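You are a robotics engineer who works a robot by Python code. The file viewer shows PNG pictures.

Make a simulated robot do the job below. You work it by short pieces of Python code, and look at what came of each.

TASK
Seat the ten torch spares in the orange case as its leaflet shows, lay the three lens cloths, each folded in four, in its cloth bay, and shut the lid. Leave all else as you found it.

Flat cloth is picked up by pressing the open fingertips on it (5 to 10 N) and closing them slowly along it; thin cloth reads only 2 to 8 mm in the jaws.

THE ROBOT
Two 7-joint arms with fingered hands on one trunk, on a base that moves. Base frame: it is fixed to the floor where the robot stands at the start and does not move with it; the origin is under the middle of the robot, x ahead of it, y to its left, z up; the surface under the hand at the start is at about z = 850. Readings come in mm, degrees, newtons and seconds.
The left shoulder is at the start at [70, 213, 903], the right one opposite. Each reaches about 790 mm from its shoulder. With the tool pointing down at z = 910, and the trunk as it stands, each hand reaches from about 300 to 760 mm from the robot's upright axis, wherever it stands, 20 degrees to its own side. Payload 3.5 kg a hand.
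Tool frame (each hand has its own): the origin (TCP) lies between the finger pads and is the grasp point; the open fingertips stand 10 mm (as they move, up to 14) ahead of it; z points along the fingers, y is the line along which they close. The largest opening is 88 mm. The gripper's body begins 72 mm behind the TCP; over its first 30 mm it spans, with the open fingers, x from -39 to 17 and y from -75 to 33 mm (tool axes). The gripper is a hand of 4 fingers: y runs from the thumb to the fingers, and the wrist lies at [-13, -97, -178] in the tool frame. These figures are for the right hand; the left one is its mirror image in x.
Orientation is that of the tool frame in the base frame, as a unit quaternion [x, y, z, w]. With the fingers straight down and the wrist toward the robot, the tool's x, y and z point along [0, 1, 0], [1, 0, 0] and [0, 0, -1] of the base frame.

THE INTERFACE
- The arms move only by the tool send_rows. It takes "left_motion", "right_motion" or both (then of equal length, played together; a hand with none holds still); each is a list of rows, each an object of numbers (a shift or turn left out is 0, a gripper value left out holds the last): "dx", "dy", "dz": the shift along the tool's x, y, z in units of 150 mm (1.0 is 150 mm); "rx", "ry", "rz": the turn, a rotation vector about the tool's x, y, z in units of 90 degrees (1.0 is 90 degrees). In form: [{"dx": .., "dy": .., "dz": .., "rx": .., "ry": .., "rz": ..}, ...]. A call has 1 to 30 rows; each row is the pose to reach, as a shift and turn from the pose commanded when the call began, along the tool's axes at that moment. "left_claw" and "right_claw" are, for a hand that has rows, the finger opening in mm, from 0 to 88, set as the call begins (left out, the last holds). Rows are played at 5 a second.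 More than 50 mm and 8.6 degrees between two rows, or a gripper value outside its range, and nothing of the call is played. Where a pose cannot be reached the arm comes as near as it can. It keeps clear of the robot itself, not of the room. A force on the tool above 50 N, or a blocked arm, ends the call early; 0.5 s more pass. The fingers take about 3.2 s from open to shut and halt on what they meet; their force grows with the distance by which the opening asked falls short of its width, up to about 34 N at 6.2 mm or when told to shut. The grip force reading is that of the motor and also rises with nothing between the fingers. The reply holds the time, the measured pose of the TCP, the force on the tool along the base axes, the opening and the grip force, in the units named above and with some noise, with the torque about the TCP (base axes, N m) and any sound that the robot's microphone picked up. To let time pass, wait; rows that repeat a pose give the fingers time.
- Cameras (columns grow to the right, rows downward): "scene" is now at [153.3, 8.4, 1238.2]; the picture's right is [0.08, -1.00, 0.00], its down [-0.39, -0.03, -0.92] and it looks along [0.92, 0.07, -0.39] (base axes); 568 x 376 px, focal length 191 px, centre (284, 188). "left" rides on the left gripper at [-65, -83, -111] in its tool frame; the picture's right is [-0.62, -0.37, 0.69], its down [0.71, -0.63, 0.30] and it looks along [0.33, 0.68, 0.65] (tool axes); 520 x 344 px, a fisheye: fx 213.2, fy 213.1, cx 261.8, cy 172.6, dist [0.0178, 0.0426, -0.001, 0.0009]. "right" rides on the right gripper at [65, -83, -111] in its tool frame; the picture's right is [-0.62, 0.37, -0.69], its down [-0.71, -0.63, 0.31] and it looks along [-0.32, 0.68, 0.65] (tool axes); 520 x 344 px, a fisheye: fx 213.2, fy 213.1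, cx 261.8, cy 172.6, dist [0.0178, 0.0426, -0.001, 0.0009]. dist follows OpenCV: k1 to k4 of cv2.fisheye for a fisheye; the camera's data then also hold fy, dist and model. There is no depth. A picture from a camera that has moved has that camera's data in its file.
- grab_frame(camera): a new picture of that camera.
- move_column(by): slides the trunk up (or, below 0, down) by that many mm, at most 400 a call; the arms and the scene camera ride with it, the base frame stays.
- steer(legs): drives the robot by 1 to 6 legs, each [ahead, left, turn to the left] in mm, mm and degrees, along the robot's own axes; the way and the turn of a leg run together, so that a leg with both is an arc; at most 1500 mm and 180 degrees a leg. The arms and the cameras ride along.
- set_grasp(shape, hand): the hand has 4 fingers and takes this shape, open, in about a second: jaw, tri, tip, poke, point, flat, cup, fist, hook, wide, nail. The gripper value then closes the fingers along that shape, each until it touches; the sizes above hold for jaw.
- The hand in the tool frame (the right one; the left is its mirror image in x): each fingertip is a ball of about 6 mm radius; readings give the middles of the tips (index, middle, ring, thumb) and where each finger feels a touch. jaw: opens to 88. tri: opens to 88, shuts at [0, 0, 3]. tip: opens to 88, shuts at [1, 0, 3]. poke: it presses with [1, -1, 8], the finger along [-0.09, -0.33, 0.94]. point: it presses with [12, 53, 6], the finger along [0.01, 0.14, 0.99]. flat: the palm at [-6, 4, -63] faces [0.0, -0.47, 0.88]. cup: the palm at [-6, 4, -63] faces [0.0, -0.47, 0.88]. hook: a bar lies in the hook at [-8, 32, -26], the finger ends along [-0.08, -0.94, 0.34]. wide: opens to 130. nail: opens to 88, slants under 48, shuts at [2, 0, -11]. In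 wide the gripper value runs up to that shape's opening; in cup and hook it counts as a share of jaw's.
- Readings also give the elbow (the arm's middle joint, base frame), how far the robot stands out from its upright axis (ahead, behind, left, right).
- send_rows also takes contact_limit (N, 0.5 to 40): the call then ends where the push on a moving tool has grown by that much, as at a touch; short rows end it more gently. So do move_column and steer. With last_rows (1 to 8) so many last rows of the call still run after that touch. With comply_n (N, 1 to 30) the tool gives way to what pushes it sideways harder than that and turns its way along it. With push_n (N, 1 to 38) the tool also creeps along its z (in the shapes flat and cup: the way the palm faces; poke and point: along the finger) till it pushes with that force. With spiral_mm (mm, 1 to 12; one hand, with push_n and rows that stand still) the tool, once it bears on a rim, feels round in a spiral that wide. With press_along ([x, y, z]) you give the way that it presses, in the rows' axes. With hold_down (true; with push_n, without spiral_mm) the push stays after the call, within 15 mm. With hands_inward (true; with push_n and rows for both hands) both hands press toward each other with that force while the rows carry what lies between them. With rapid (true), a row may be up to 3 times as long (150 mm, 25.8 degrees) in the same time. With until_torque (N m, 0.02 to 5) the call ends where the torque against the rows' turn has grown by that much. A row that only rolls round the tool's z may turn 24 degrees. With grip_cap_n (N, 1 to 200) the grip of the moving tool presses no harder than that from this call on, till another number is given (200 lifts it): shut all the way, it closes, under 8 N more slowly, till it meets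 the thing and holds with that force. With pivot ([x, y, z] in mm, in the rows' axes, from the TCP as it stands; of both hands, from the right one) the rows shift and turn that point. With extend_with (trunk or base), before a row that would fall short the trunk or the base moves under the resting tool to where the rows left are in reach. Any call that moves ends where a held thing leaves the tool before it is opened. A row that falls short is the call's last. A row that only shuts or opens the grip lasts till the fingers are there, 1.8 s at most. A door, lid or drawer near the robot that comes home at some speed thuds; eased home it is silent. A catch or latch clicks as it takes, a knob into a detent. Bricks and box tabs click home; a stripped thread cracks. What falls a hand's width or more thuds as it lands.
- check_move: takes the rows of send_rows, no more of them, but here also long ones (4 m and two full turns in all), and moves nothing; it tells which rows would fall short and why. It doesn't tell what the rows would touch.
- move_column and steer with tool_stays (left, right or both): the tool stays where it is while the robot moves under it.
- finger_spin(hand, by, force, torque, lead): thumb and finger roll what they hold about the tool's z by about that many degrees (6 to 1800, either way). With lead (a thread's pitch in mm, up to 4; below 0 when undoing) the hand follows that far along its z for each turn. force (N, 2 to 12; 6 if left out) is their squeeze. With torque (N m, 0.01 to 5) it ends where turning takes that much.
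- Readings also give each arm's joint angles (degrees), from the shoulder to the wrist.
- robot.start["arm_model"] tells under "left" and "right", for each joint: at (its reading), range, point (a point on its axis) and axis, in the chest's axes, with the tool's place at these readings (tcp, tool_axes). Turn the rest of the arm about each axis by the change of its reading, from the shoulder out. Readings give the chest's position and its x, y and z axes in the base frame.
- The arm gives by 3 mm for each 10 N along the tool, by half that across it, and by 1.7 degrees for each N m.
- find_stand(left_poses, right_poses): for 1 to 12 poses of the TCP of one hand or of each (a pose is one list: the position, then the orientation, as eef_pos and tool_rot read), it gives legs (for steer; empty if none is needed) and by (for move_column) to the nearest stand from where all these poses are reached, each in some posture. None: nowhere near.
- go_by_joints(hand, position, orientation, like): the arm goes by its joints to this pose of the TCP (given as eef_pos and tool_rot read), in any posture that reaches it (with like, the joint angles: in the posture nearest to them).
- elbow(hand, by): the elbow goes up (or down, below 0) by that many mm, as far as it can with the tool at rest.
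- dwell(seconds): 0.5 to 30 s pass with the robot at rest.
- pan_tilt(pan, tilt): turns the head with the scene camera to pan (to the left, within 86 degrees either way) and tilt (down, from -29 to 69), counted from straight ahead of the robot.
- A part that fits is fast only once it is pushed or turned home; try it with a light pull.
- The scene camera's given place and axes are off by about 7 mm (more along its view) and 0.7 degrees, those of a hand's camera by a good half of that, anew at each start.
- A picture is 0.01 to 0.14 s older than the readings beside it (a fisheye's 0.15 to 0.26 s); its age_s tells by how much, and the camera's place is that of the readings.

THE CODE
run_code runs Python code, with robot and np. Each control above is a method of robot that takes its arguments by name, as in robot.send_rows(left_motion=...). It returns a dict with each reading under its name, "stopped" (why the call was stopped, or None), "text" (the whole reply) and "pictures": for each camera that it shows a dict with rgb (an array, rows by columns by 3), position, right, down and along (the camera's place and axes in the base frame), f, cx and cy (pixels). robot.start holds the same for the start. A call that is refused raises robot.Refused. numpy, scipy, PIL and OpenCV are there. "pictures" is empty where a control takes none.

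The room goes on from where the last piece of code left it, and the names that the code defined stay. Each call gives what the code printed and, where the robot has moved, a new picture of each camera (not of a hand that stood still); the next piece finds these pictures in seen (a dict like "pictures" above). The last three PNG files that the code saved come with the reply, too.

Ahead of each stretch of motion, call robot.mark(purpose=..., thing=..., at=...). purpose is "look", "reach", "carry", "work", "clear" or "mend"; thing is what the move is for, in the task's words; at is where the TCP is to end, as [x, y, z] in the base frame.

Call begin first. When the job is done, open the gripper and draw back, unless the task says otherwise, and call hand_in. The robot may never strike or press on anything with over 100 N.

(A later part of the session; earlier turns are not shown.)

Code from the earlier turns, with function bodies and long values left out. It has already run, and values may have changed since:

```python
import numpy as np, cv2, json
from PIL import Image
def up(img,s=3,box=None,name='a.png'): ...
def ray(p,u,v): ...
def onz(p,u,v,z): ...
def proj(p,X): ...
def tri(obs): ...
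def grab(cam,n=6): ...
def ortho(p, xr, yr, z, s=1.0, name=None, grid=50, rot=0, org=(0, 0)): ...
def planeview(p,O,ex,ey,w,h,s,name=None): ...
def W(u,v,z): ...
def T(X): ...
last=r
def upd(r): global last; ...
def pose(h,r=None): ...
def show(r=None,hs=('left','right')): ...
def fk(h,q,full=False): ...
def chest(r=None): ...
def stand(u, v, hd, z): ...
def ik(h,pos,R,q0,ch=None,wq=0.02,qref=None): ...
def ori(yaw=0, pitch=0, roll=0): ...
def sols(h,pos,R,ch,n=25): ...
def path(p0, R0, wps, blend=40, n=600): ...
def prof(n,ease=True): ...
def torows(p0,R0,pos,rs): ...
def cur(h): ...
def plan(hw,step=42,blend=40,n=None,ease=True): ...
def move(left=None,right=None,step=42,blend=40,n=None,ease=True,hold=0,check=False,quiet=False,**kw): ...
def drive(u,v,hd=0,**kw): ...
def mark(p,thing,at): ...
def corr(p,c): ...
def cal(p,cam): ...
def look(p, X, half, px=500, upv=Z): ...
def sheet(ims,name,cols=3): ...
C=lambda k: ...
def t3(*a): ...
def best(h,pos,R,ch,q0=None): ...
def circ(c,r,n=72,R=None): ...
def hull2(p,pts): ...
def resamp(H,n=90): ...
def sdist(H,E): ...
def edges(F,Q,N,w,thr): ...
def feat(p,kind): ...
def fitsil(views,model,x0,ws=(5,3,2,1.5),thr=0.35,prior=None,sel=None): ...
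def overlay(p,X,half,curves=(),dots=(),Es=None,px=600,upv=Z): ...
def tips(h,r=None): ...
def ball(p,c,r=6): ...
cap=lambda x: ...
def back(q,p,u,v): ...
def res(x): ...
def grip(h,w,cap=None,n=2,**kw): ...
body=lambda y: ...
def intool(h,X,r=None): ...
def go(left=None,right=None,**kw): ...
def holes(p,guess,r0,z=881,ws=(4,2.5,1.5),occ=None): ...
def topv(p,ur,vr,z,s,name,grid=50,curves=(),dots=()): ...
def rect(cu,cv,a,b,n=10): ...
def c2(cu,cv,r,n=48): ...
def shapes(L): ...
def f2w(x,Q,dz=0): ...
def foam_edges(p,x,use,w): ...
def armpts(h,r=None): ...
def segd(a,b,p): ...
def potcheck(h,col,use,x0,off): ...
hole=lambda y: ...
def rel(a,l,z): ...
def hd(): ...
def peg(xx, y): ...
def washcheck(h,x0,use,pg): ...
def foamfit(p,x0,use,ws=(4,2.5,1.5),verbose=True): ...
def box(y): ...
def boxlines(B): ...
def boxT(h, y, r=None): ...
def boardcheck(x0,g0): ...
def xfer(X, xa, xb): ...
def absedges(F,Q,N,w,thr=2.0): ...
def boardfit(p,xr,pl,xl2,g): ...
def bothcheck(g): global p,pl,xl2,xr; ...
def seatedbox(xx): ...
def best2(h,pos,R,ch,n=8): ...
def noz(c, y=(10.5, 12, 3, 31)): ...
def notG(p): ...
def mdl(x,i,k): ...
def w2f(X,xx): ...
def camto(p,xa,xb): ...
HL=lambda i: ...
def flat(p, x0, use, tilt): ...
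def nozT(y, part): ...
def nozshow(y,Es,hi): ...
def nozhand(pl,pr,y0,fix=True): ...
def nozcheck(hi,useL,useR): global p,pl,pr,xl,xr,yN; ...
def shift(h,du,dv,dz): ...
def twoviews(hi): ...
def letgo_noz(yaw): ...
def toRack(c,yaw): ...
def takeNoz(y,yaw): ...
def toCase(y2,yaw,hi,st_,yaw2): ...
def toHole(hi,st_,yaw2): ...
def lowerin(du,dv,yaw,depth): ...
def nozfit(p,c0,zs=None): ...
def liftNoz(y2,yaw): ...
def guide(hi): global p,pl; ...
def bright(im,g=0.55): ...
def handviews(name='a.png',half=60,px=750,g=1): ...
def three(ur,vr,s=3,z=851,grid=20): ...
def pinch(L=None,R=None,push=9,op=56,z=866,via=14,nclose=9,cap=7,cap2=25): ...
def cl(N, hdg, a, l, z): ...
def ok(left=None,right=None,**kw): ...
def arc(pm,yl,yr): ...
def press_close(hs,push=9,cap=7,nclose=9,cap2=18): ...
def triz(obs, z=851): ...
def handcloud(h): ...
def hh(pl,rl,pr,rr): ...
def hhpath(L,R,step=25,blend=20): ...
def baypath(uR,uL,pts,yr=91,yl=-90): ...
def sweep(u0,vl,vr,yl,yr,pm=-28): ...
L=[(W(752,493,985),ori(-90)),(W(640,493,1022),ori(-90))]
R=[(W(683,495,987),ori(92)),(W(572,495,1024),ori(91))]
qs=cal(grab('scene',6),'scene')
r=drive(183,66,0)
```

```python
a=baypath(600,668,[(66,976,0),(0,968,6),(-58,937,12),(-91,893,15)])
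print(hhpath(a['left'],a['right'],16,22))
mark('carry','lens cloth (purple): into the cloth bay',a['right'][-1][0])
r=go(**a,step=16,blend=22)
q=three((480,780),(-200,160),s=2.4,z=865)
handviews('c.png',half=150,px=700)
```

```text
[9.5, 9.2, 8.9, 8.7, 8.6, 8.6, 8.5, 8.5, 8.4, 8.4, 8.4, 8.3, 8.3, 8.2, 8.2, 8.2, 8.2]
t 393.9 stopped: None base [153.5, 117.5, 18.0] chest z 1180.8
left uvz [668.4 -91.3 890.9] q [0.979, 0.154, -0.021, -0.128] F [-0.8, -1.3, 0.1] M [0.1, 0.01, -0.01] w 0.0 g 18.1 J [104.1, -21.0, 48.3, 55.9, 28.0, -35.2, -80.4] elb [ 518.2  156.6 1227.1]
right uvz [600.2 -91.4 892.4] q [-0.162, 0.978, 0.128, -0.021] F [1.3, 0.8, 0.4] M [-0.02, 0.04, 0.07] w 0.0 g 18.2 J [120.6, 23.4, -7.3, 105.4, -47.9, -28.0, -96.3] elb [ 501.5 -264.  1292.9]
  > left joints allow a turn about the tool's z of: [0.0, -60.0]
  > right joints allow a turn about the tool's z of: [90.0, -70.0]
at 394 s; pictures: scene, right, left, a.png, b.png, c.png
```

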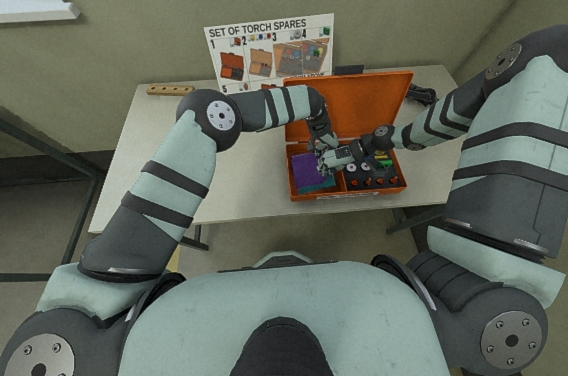

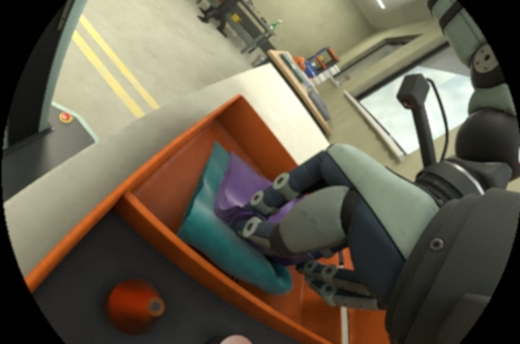

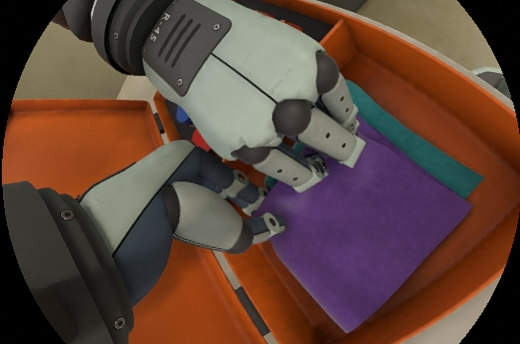

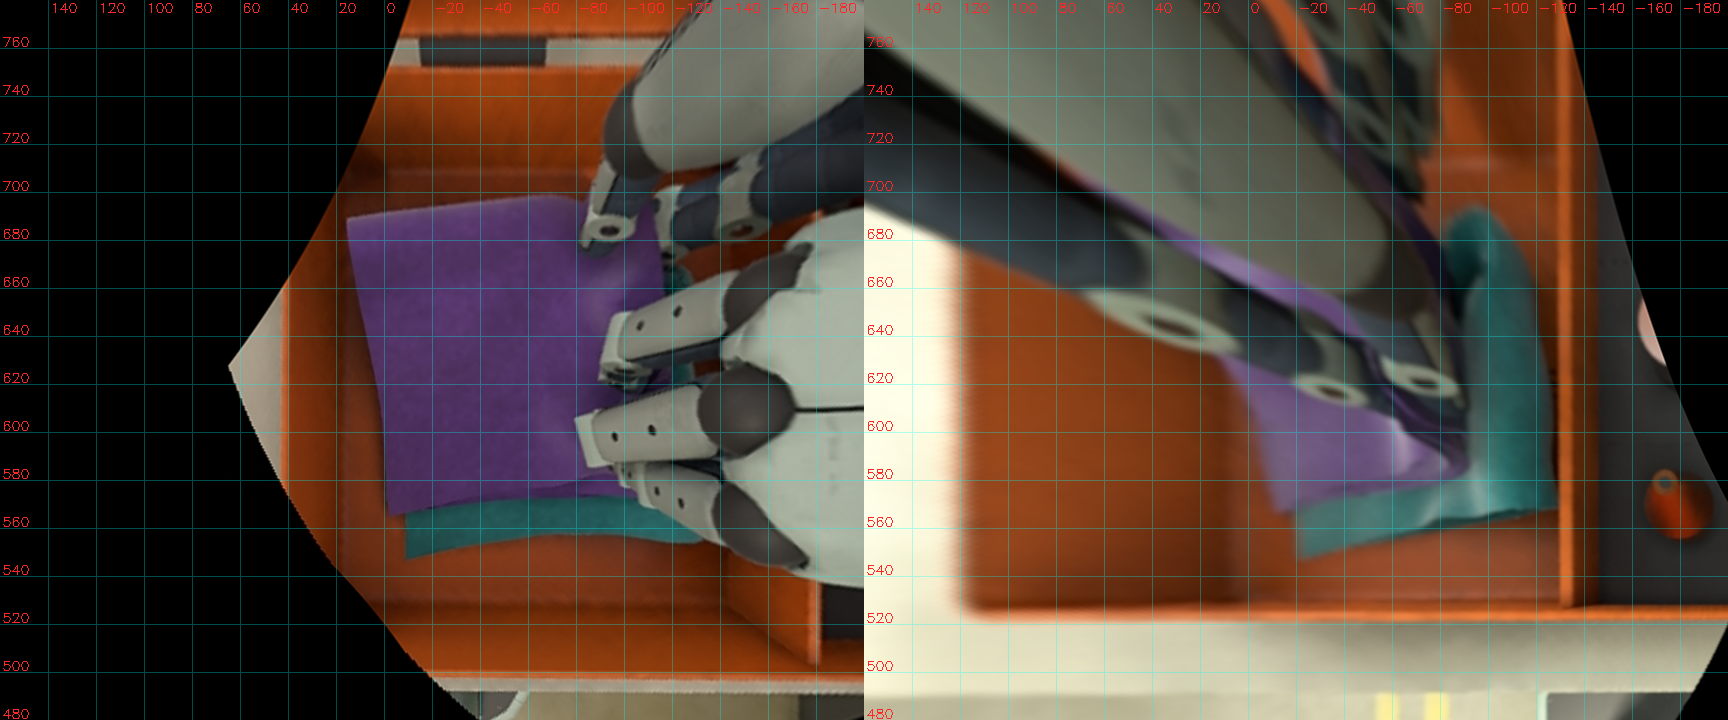

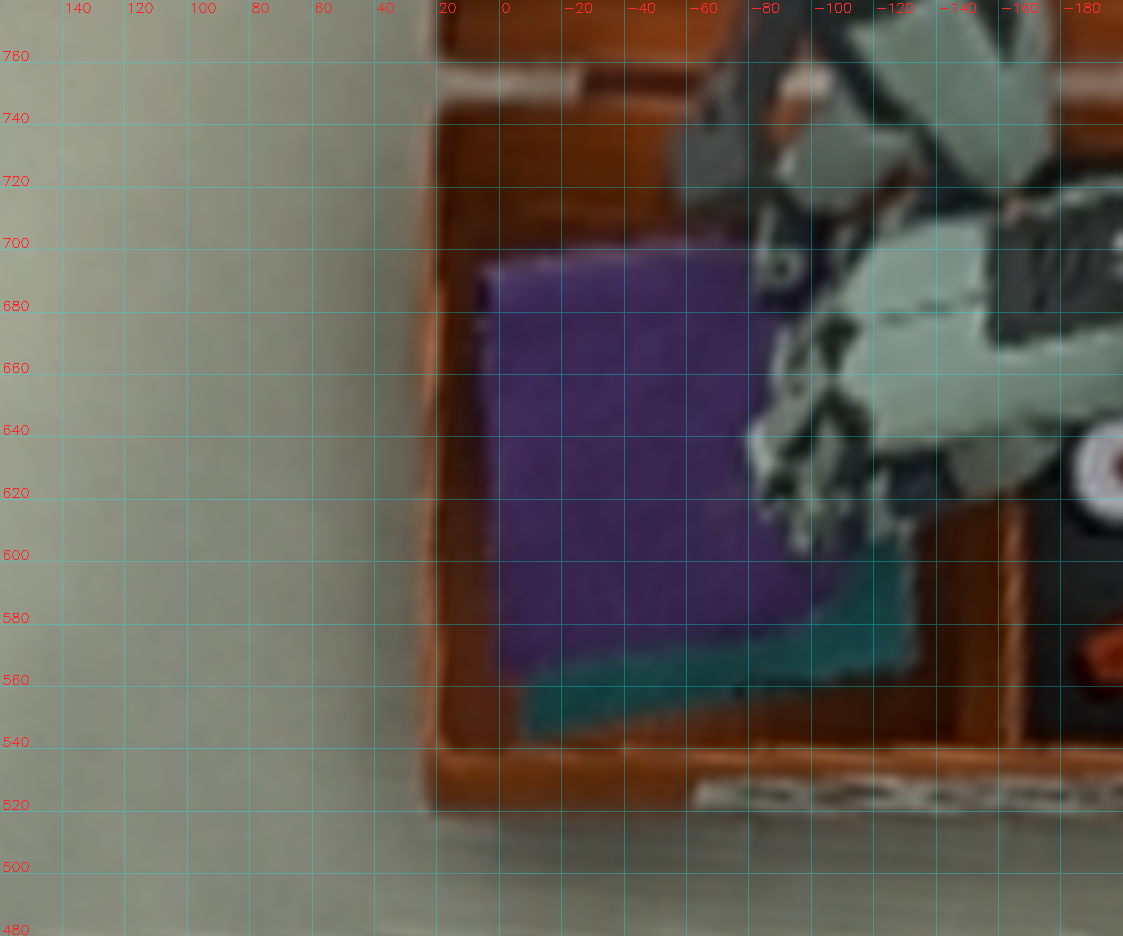

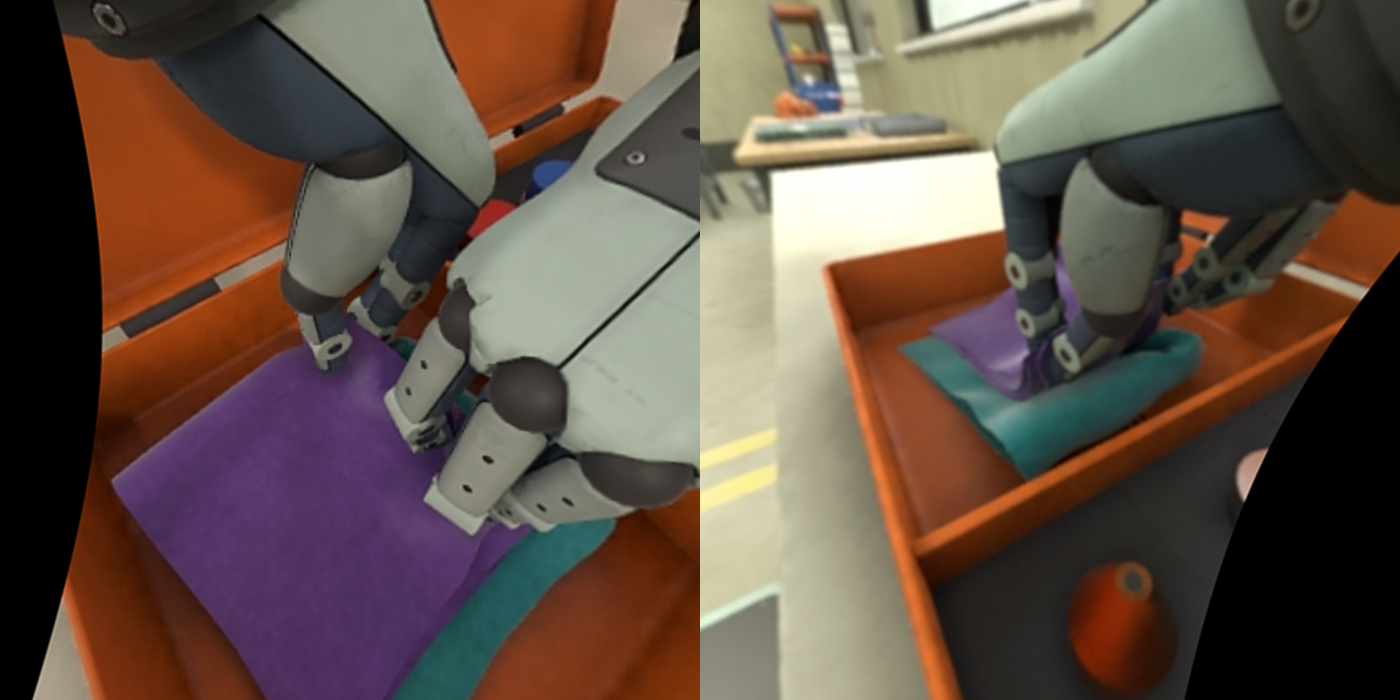

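```python
mark('clear','lens cloth (purple)',W(600,-100,960))
a=baypath(600,668,[(-92,894,15)])
r=go(**a,n=4,ease=False,left_claw=28,right_claw=28)
a=baypath(598,668,[(-98,906,14),(-105,928,10),(-98,965,3)])
r=go(**a,step=14,blend=12)
q=three((480,780),(-200,160),s=2.4,z=870)
handviews('c.png',half=150,px=700)
```

```text
t 395.7 stopped: None base [153.5, 117.5, 18.0] chest z 1180.8
left uvz [668.2 -91.5 892.2] q [0.98, 0.15, -0.022, -0.129] F [0.4, -0.6, 0.2] M [0.08, 0.05, -0.02] w 27.1 g 0.1 J [104.2, -21.1, 48.2, 55.8, 27.9, -35.6, -80.7] elb [ 518.   156.  1228.1]
right uvz [600.2 -91.2 894.1] q [-0.161, 0.978, 0.128, -0.021] F [0.5, 0.2, 0.2] M [-0.04, 0.05, 0.05] w 29.8 g 0.2 J [120.9, 23.3, -7.4, 105.6, -47.8, -28.0, -96.2] elb [ 500.5 -263.8 1295. ]
  > left joints allow a turn about the tool's z of: [0.0, -60.0]
  > right joints allow a turn about the tool's z of: [90.0, -70.0]
t 397.6 stopped: None base [153.5, 117.5, 18.0] chest z 1180.5
left uvz [667.7 -97.8 963.1] q [0.987, 0.157, -0.003, -0.026] F [0.5, 0.0, 0.0] M [0.0, 0.07, -0.05] w 27.1 g 0.0 J [110.7, -9.0, 57.3, 69.4, 22.5, -30.4, -78.4] elb [ 528.7  212.2 1268.1]
right uvz [597.5 -98.6 965.2] q [-0.161, 0.987, 0.03, -0.005] F [0.4, 0.3, -0.3] M [-0.01, 0.06, 0.03] w 29.8 g 0.1 J [139.4, 14.1, -11.6, 114.5, -41.6, -29.8, -89.2] elb [ 461.6 -220.8 1378.8]
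  > left joints allow a turn about the tool's z of: [30.0, -70.0]
  > right joints allow a turn about the tool's z of: [90.0, -70.0]
at 398 s; pictures: scene, right, left, a.png, b.png, c.png
```

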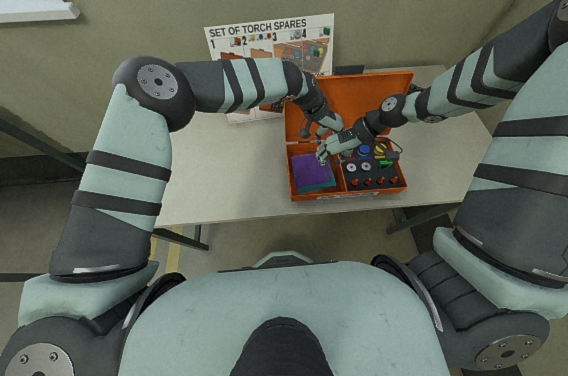

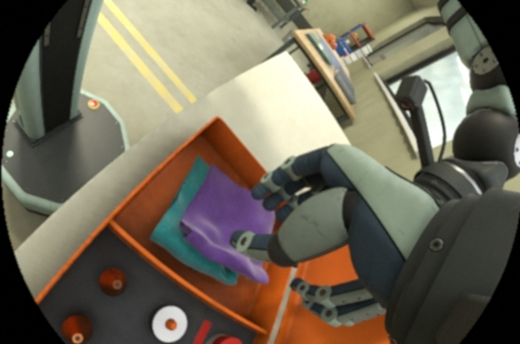

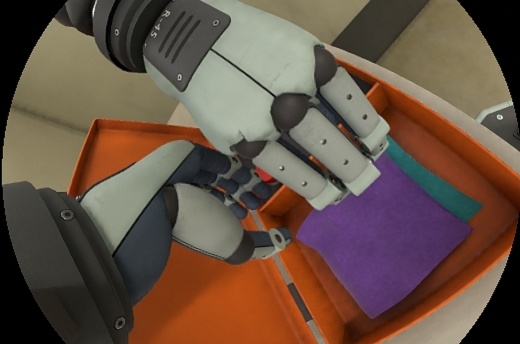

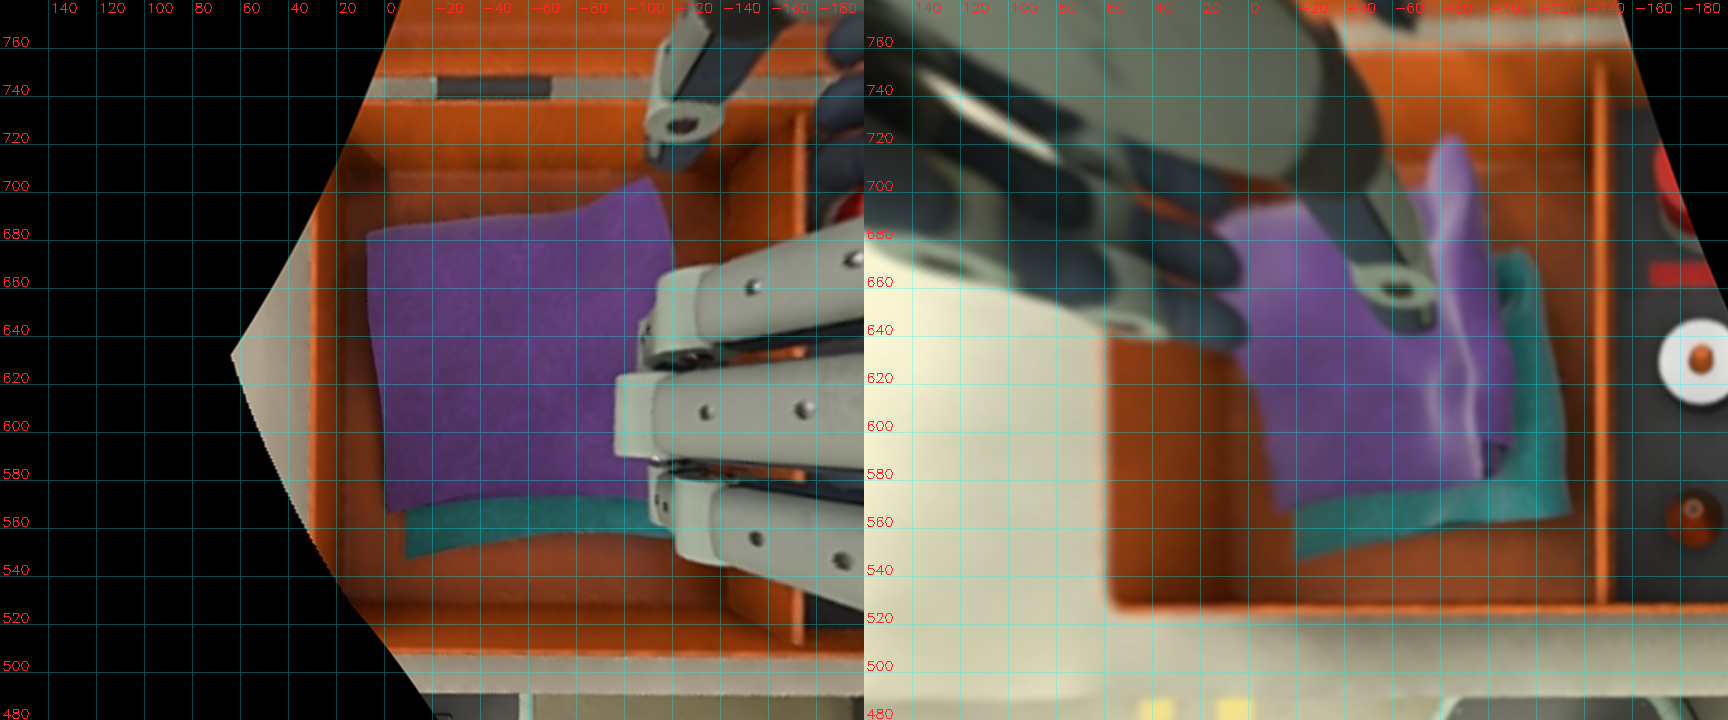

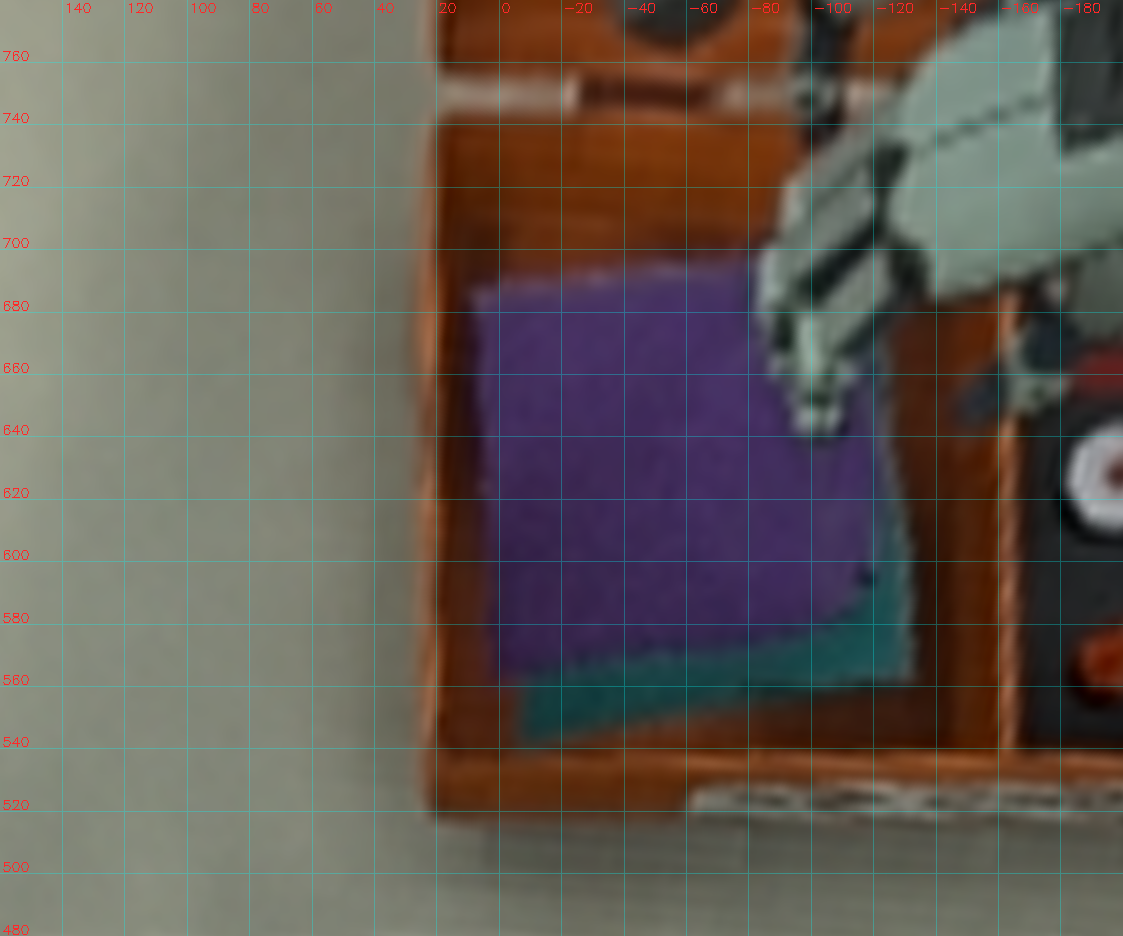

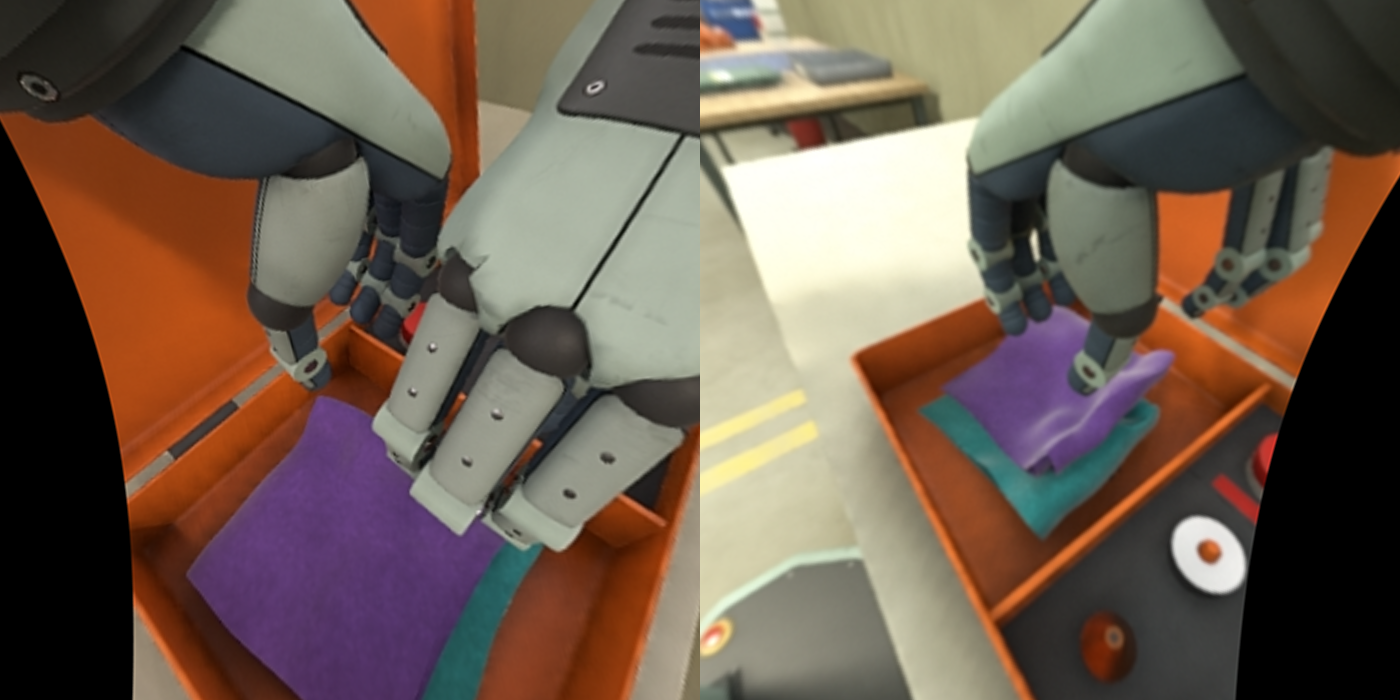

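```python
bu,bv=T([*last['robot x, y, heading'][:2],0])[:2]
L=[(W(670,-20,980),ori(-85)),(W(660,90,980),ori(-50)),(W(bu+455,bv+110,975),ori(-5))]
R=[(W(595,-98,975),ori(88)),(W(605,-85,980),ori(60)),(W(bu+460,bv-110,975),ori(5))]
print(hhpath(L,R,30,30))
mark('reach','lens cloth (grey)',W(930,-600,900))
r=go(left=L,right=R,step=34,blend=30,left_claw=56,right_claw=56)
qs=cal(grab('scene',6),'scene'); topv(qs,(480,780),(-380,60),898,2.6,'c.png',grid=20)
r=drive(215,-510,0); show(r,('left','right'))
q=three((840,1160),(-740,-400),s=2.6,z=860)
```

```text
[12.1, 13.9, 12.3, 9.5, 8.8, 16.8, 30.4, 44.5, 56.3, 66.4, 75.7, 84.4, 94.4, 105.5, 98.8, 85.5, 72.4, 60.5, 52.3, 48.7]
t 402.4 stopped: None base [153.5, 117.5, 18.0] chest z 1180.5
left uvz [638.1 175.7 974.5] q [0.626, 0.78, 0.0, 0.002] F [0.0, -0.2, 0.0] M [0.02, -0.02, 0.0] w 55.2 g 0.0 J [127.2, 25.6, 54.6, 129.1, 57.5, 21.8, 2.5] elb [ 483.9  388.4 1334.1]
right uvz [642.4 -44.4 974.6] q [0.554, 0.832, -0.001, 0.001] F [0.5, 0.2, 0.1] M [-0.03, 0.06, -0.01] w 54.5 g 0.1 J [151.2, -10.9, 12.9, 130.1, 4.8, 16.9, 12.4] elb [ 417.8  -81.9 1420.1]
  > left joints allow a turn about the tool's z of: [200.0, -120.0]
  > right joints allow a turn about the tool's z of: [10.0, -200.0]
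stand [ 215.7 -505. ] -0.1 stopped None
t 405.9 stopped: None base [359.0, -415.5, 17.6] chest z 1180.5
left uvz [ 669.2 -400.6  974.7] q [0.628, 0.778, -0.001, 0.002] F [0.2, -0.7, -0.2] M [0.07, 0.01, 0.04] w 55.2 g 0.1 J [127.2, 25.5, 54.6, 129.1, 57.6, 21.7, 2.5] elb [ 516.  -188.9 1335. ]
right uvz [ 672.5 -620.7  975.1] q [0.556, 0.831, 0.0, 0.002] F [0.3, 0.3, -0.1] M [-0.03, 0.04, -0.01] w 54.5 g 0.0 J [151.3, -10.9, 12.9, 130.1, 4.8, 16.9, 12.4] elb [ 448.  -658.5 1420. ]
at 406 s; pictures: scene, right, left, c.png, a.png, b.png
```

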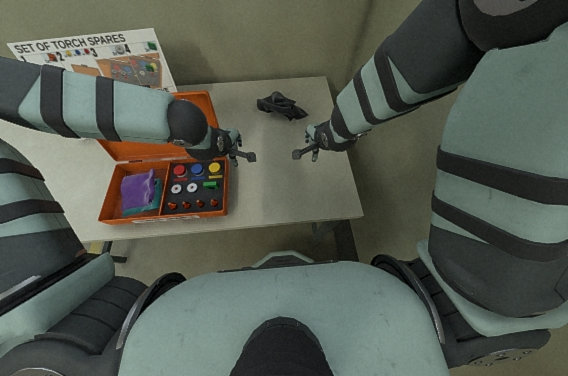

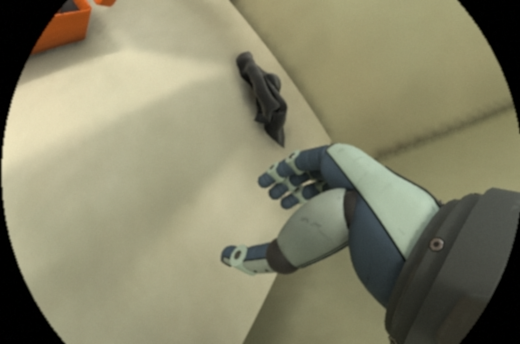

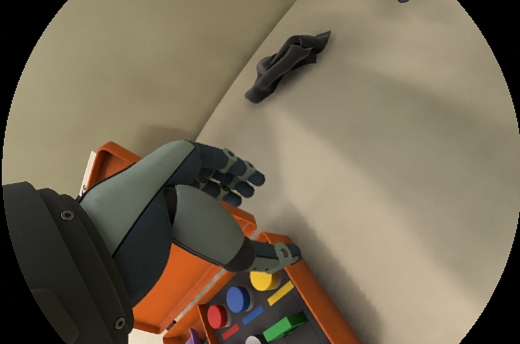

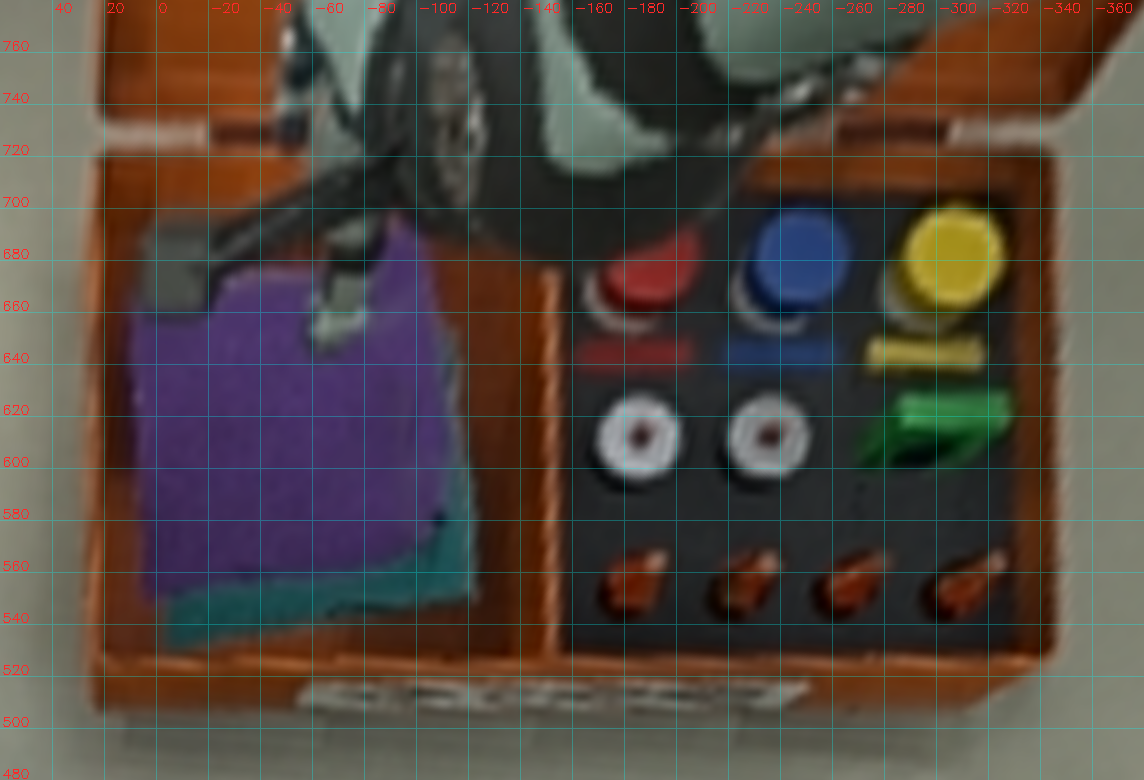

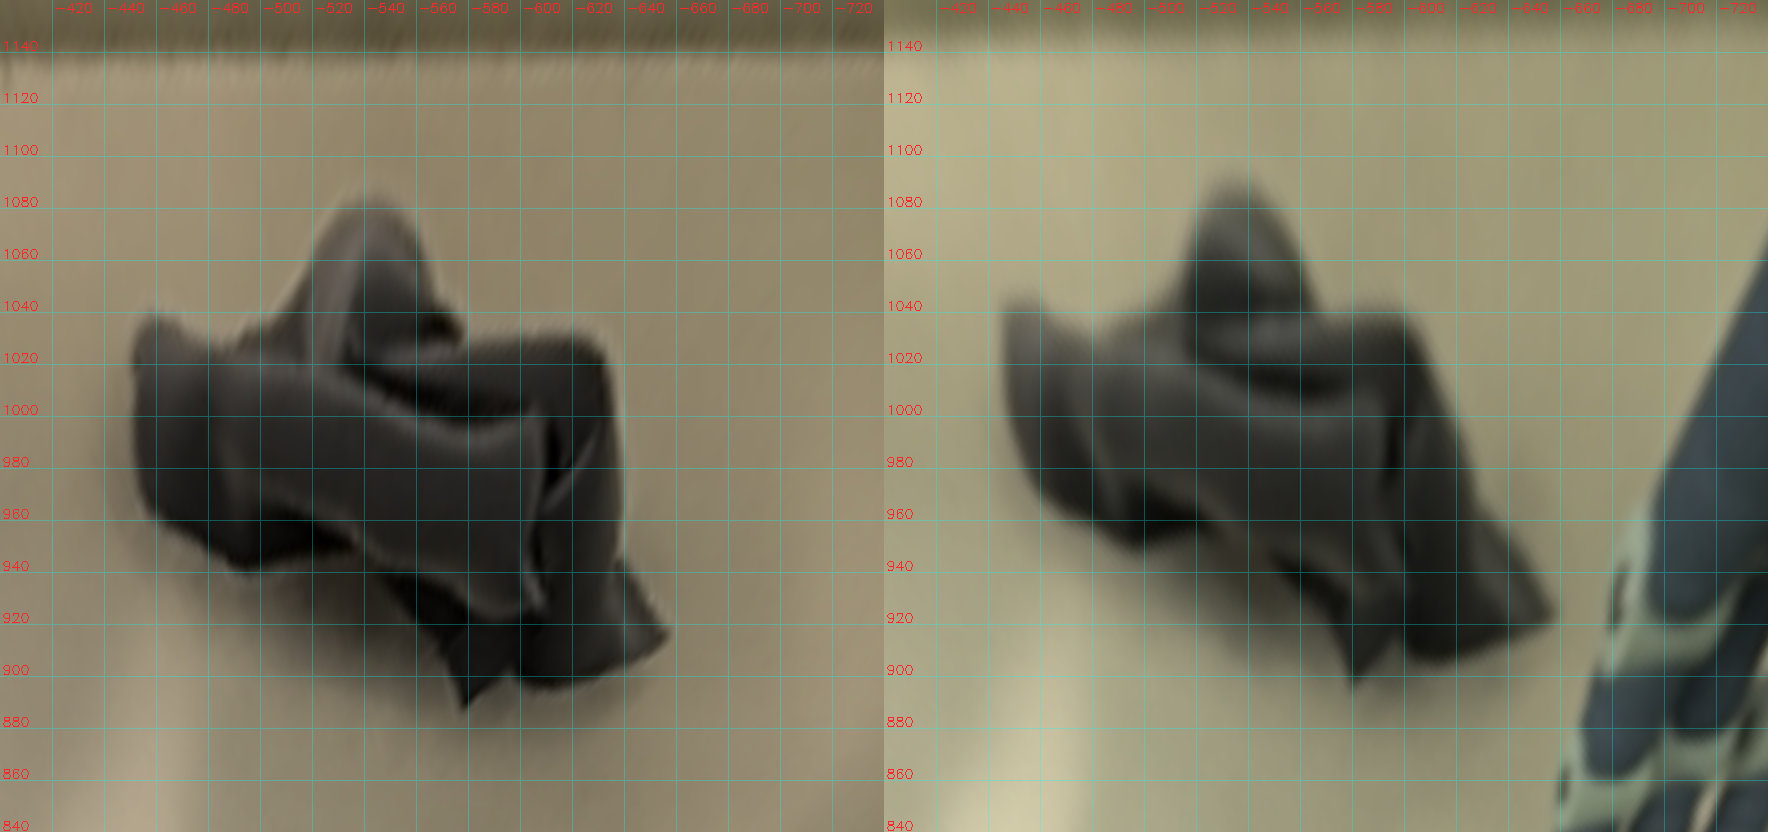

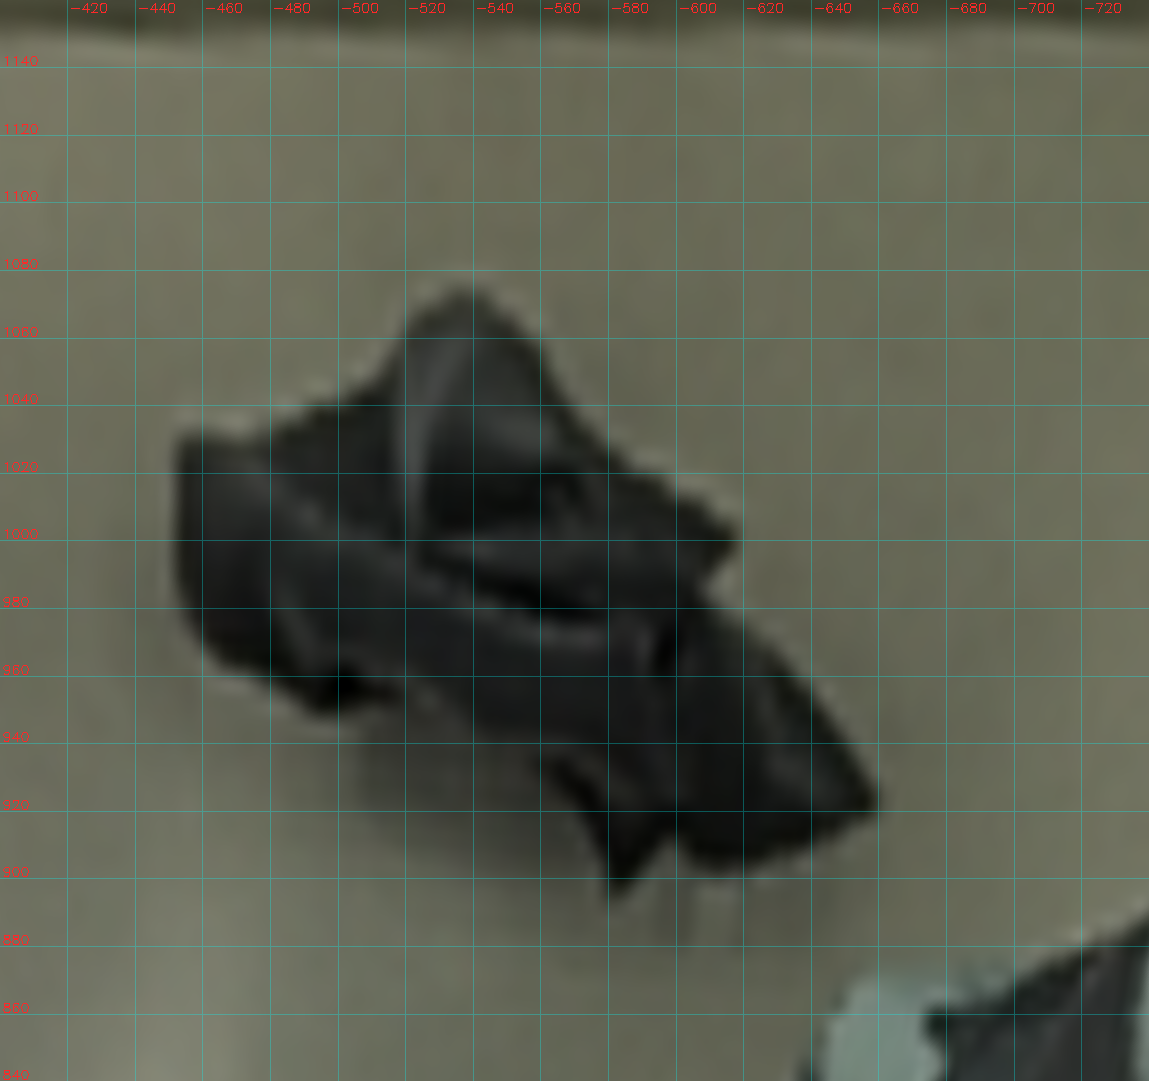

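```python
R=[(W(905,-655,945),ori(10,8))]
print(ok(None,R))
mark('reach','lens cloth (grey): a corner',R[-1][0])
r=go(right=R,step=36)
qR=cal(grab('right',12),'right'); qL=cal(grab('left',12),'left'); qS=cal(grab('scene',12),'scene')
def enh(im,lo=0,hi=110,g=0.75):
    return (np.clip((im.astype(float)-lo)/(hi-lo),0,1)**g*255).astype(np.uint8)
vR=look(qR,W(975,-560,868),135,1200); Image.fromarray(enh(vR['rgb'])).save('a.png')
vL=look(qL,W(975,-560,868),135,800); vS=look(qS,W(975,-560,868),135,800); sheet([enh(vL['rgb']),enh(vS['rgb'],0,80)],'b.png',2)
```

```text
['every row is in reach']
t 408.1 stopped: None base [359.0, -415.6, 17.6] chest z 1180.5
right uvz [ 905.2 -656.5  944.3] q [0.516, 0.854, 0.059, 0.035] F [0.3, 0.1, -0.1] M [-0.01, 0.03, 0.0] w 54.5 g 0.2 J [118.5, -2.2, 1.6, 73.4, -5.1, -0.3, -5.5] elb [ 557.2 -707.8 1295.9]
  > right joints allow a turn about the tool's z of: [80.0, -60.0]
at 408 s; pictures: scene, right, a.png, b.png
```

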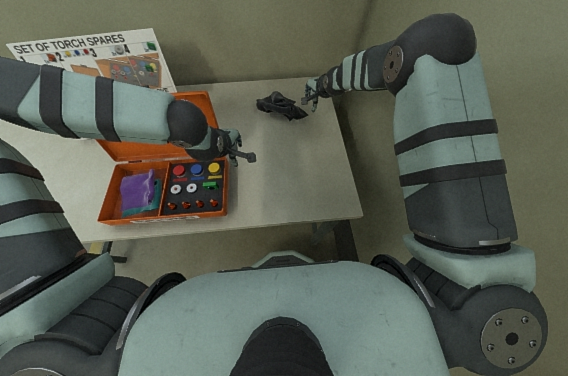

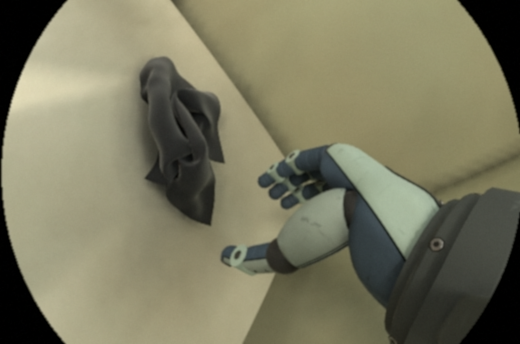

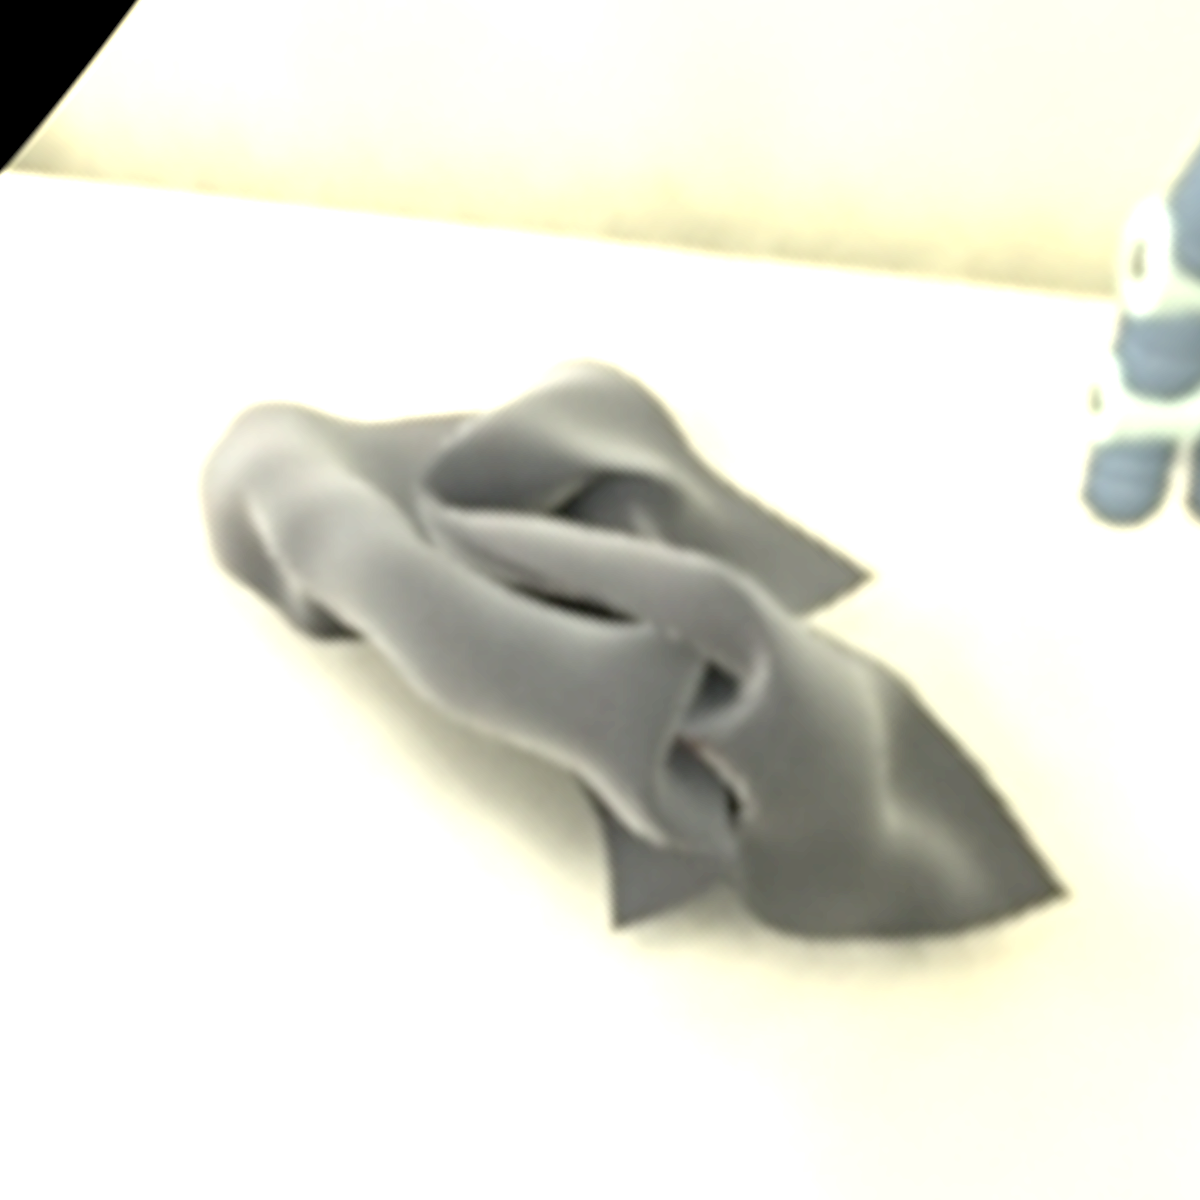

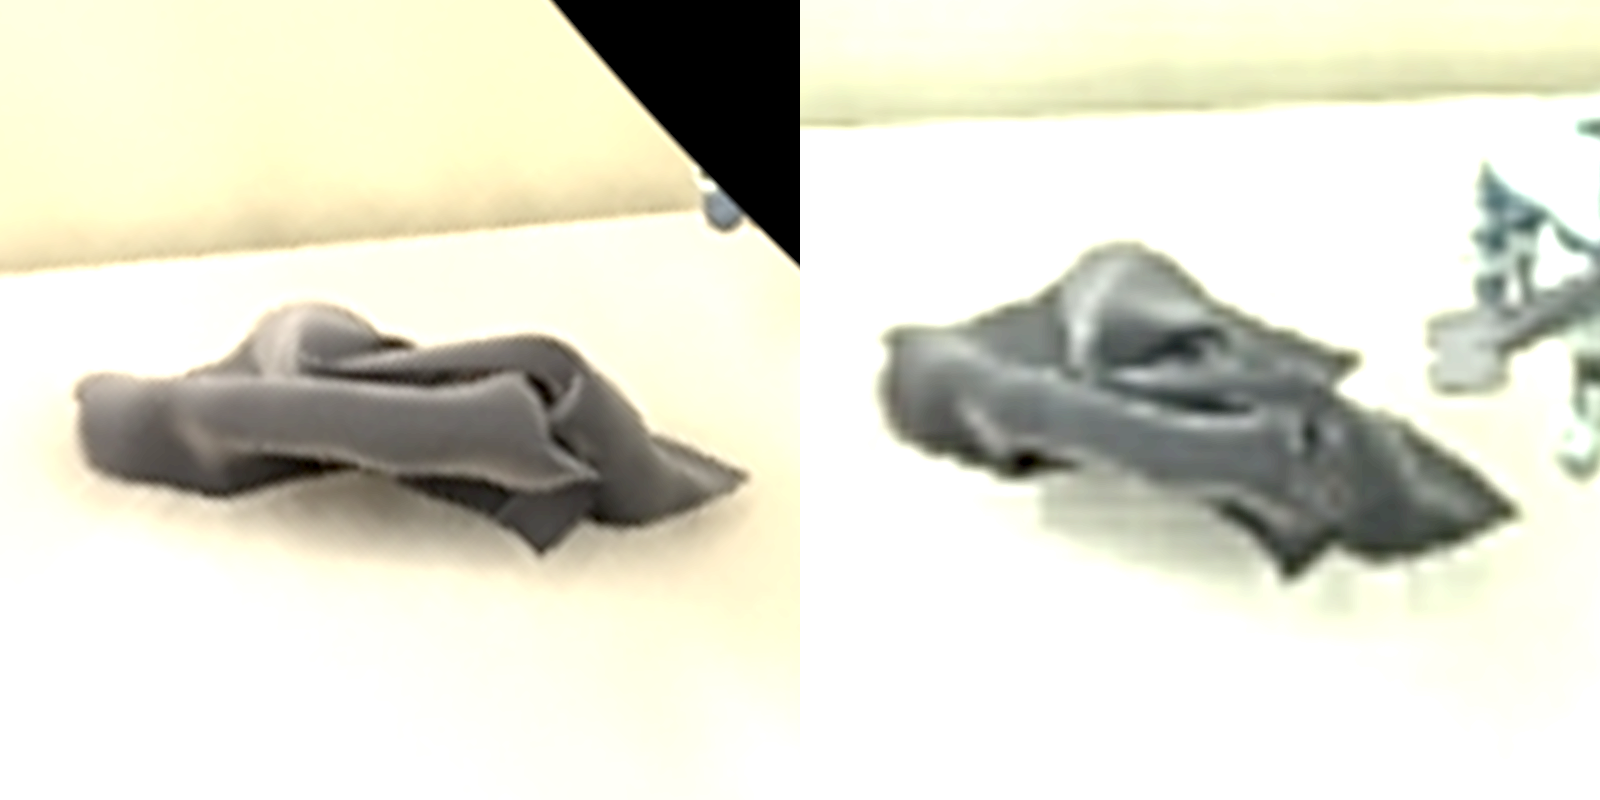

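```python
def t3(pR=None,pL=None,pS=None):
    o=[]
    if pR: o.append((vR,*pR))
    if pL: o.append((vL,*pL))
    if pS: o.append((vS,*pS))
    X,e=tri(o); return T(X),e
print('B',t3((1067,893),(750,476),(720,512)))
print('A',t3((615,928),(542,553),(490,578)))
print('C',t3((872,575),None,(560,357)))
print('flap near edge',t3((830,935),(630,522),(590,560)))
print('flap far kink',t3((895,678),(652,437),(612,418)))
print('top',t3((735,575),(540,337),None))
print('D?',t3((728,852),(598,478),None))
print('E?',t3((708,655),(520,378),None))
ims=[enh(topv(p,(860,1060),(-700,-520),854,4.5,None,grid=20),0,170) for p in (qR,qS)]
sheet(ims,'a.png',2)
```

```text
B (array([ 933.3, -665.9,  849. ]), [3.4, 4.5, 2.2])
A (array([ 903.4, -583.6,  852.4]), [2.9, 3.5, 1.1])
C (array([1015.6, -619.7,  850.6]), [1.9, 1.9])
flap near edge (array([ 917.3, -620. ,  846. ]), [1.1, 0.9, 1.8])
flap far kink (array([ 959.1, -632.5,  864.6]), [11.1, 15.5, 4.4])
top (array([ 945.7, -594.6,  904.7]), [4.5, 4.5])
D? (array([ 911.4, -602.4,  871.2]), [4.0, 4.0])
E? (array([ 943.1, -590. ,  889.5]), [1.3, 1.3])
at 408 s; pictures: a.png
```

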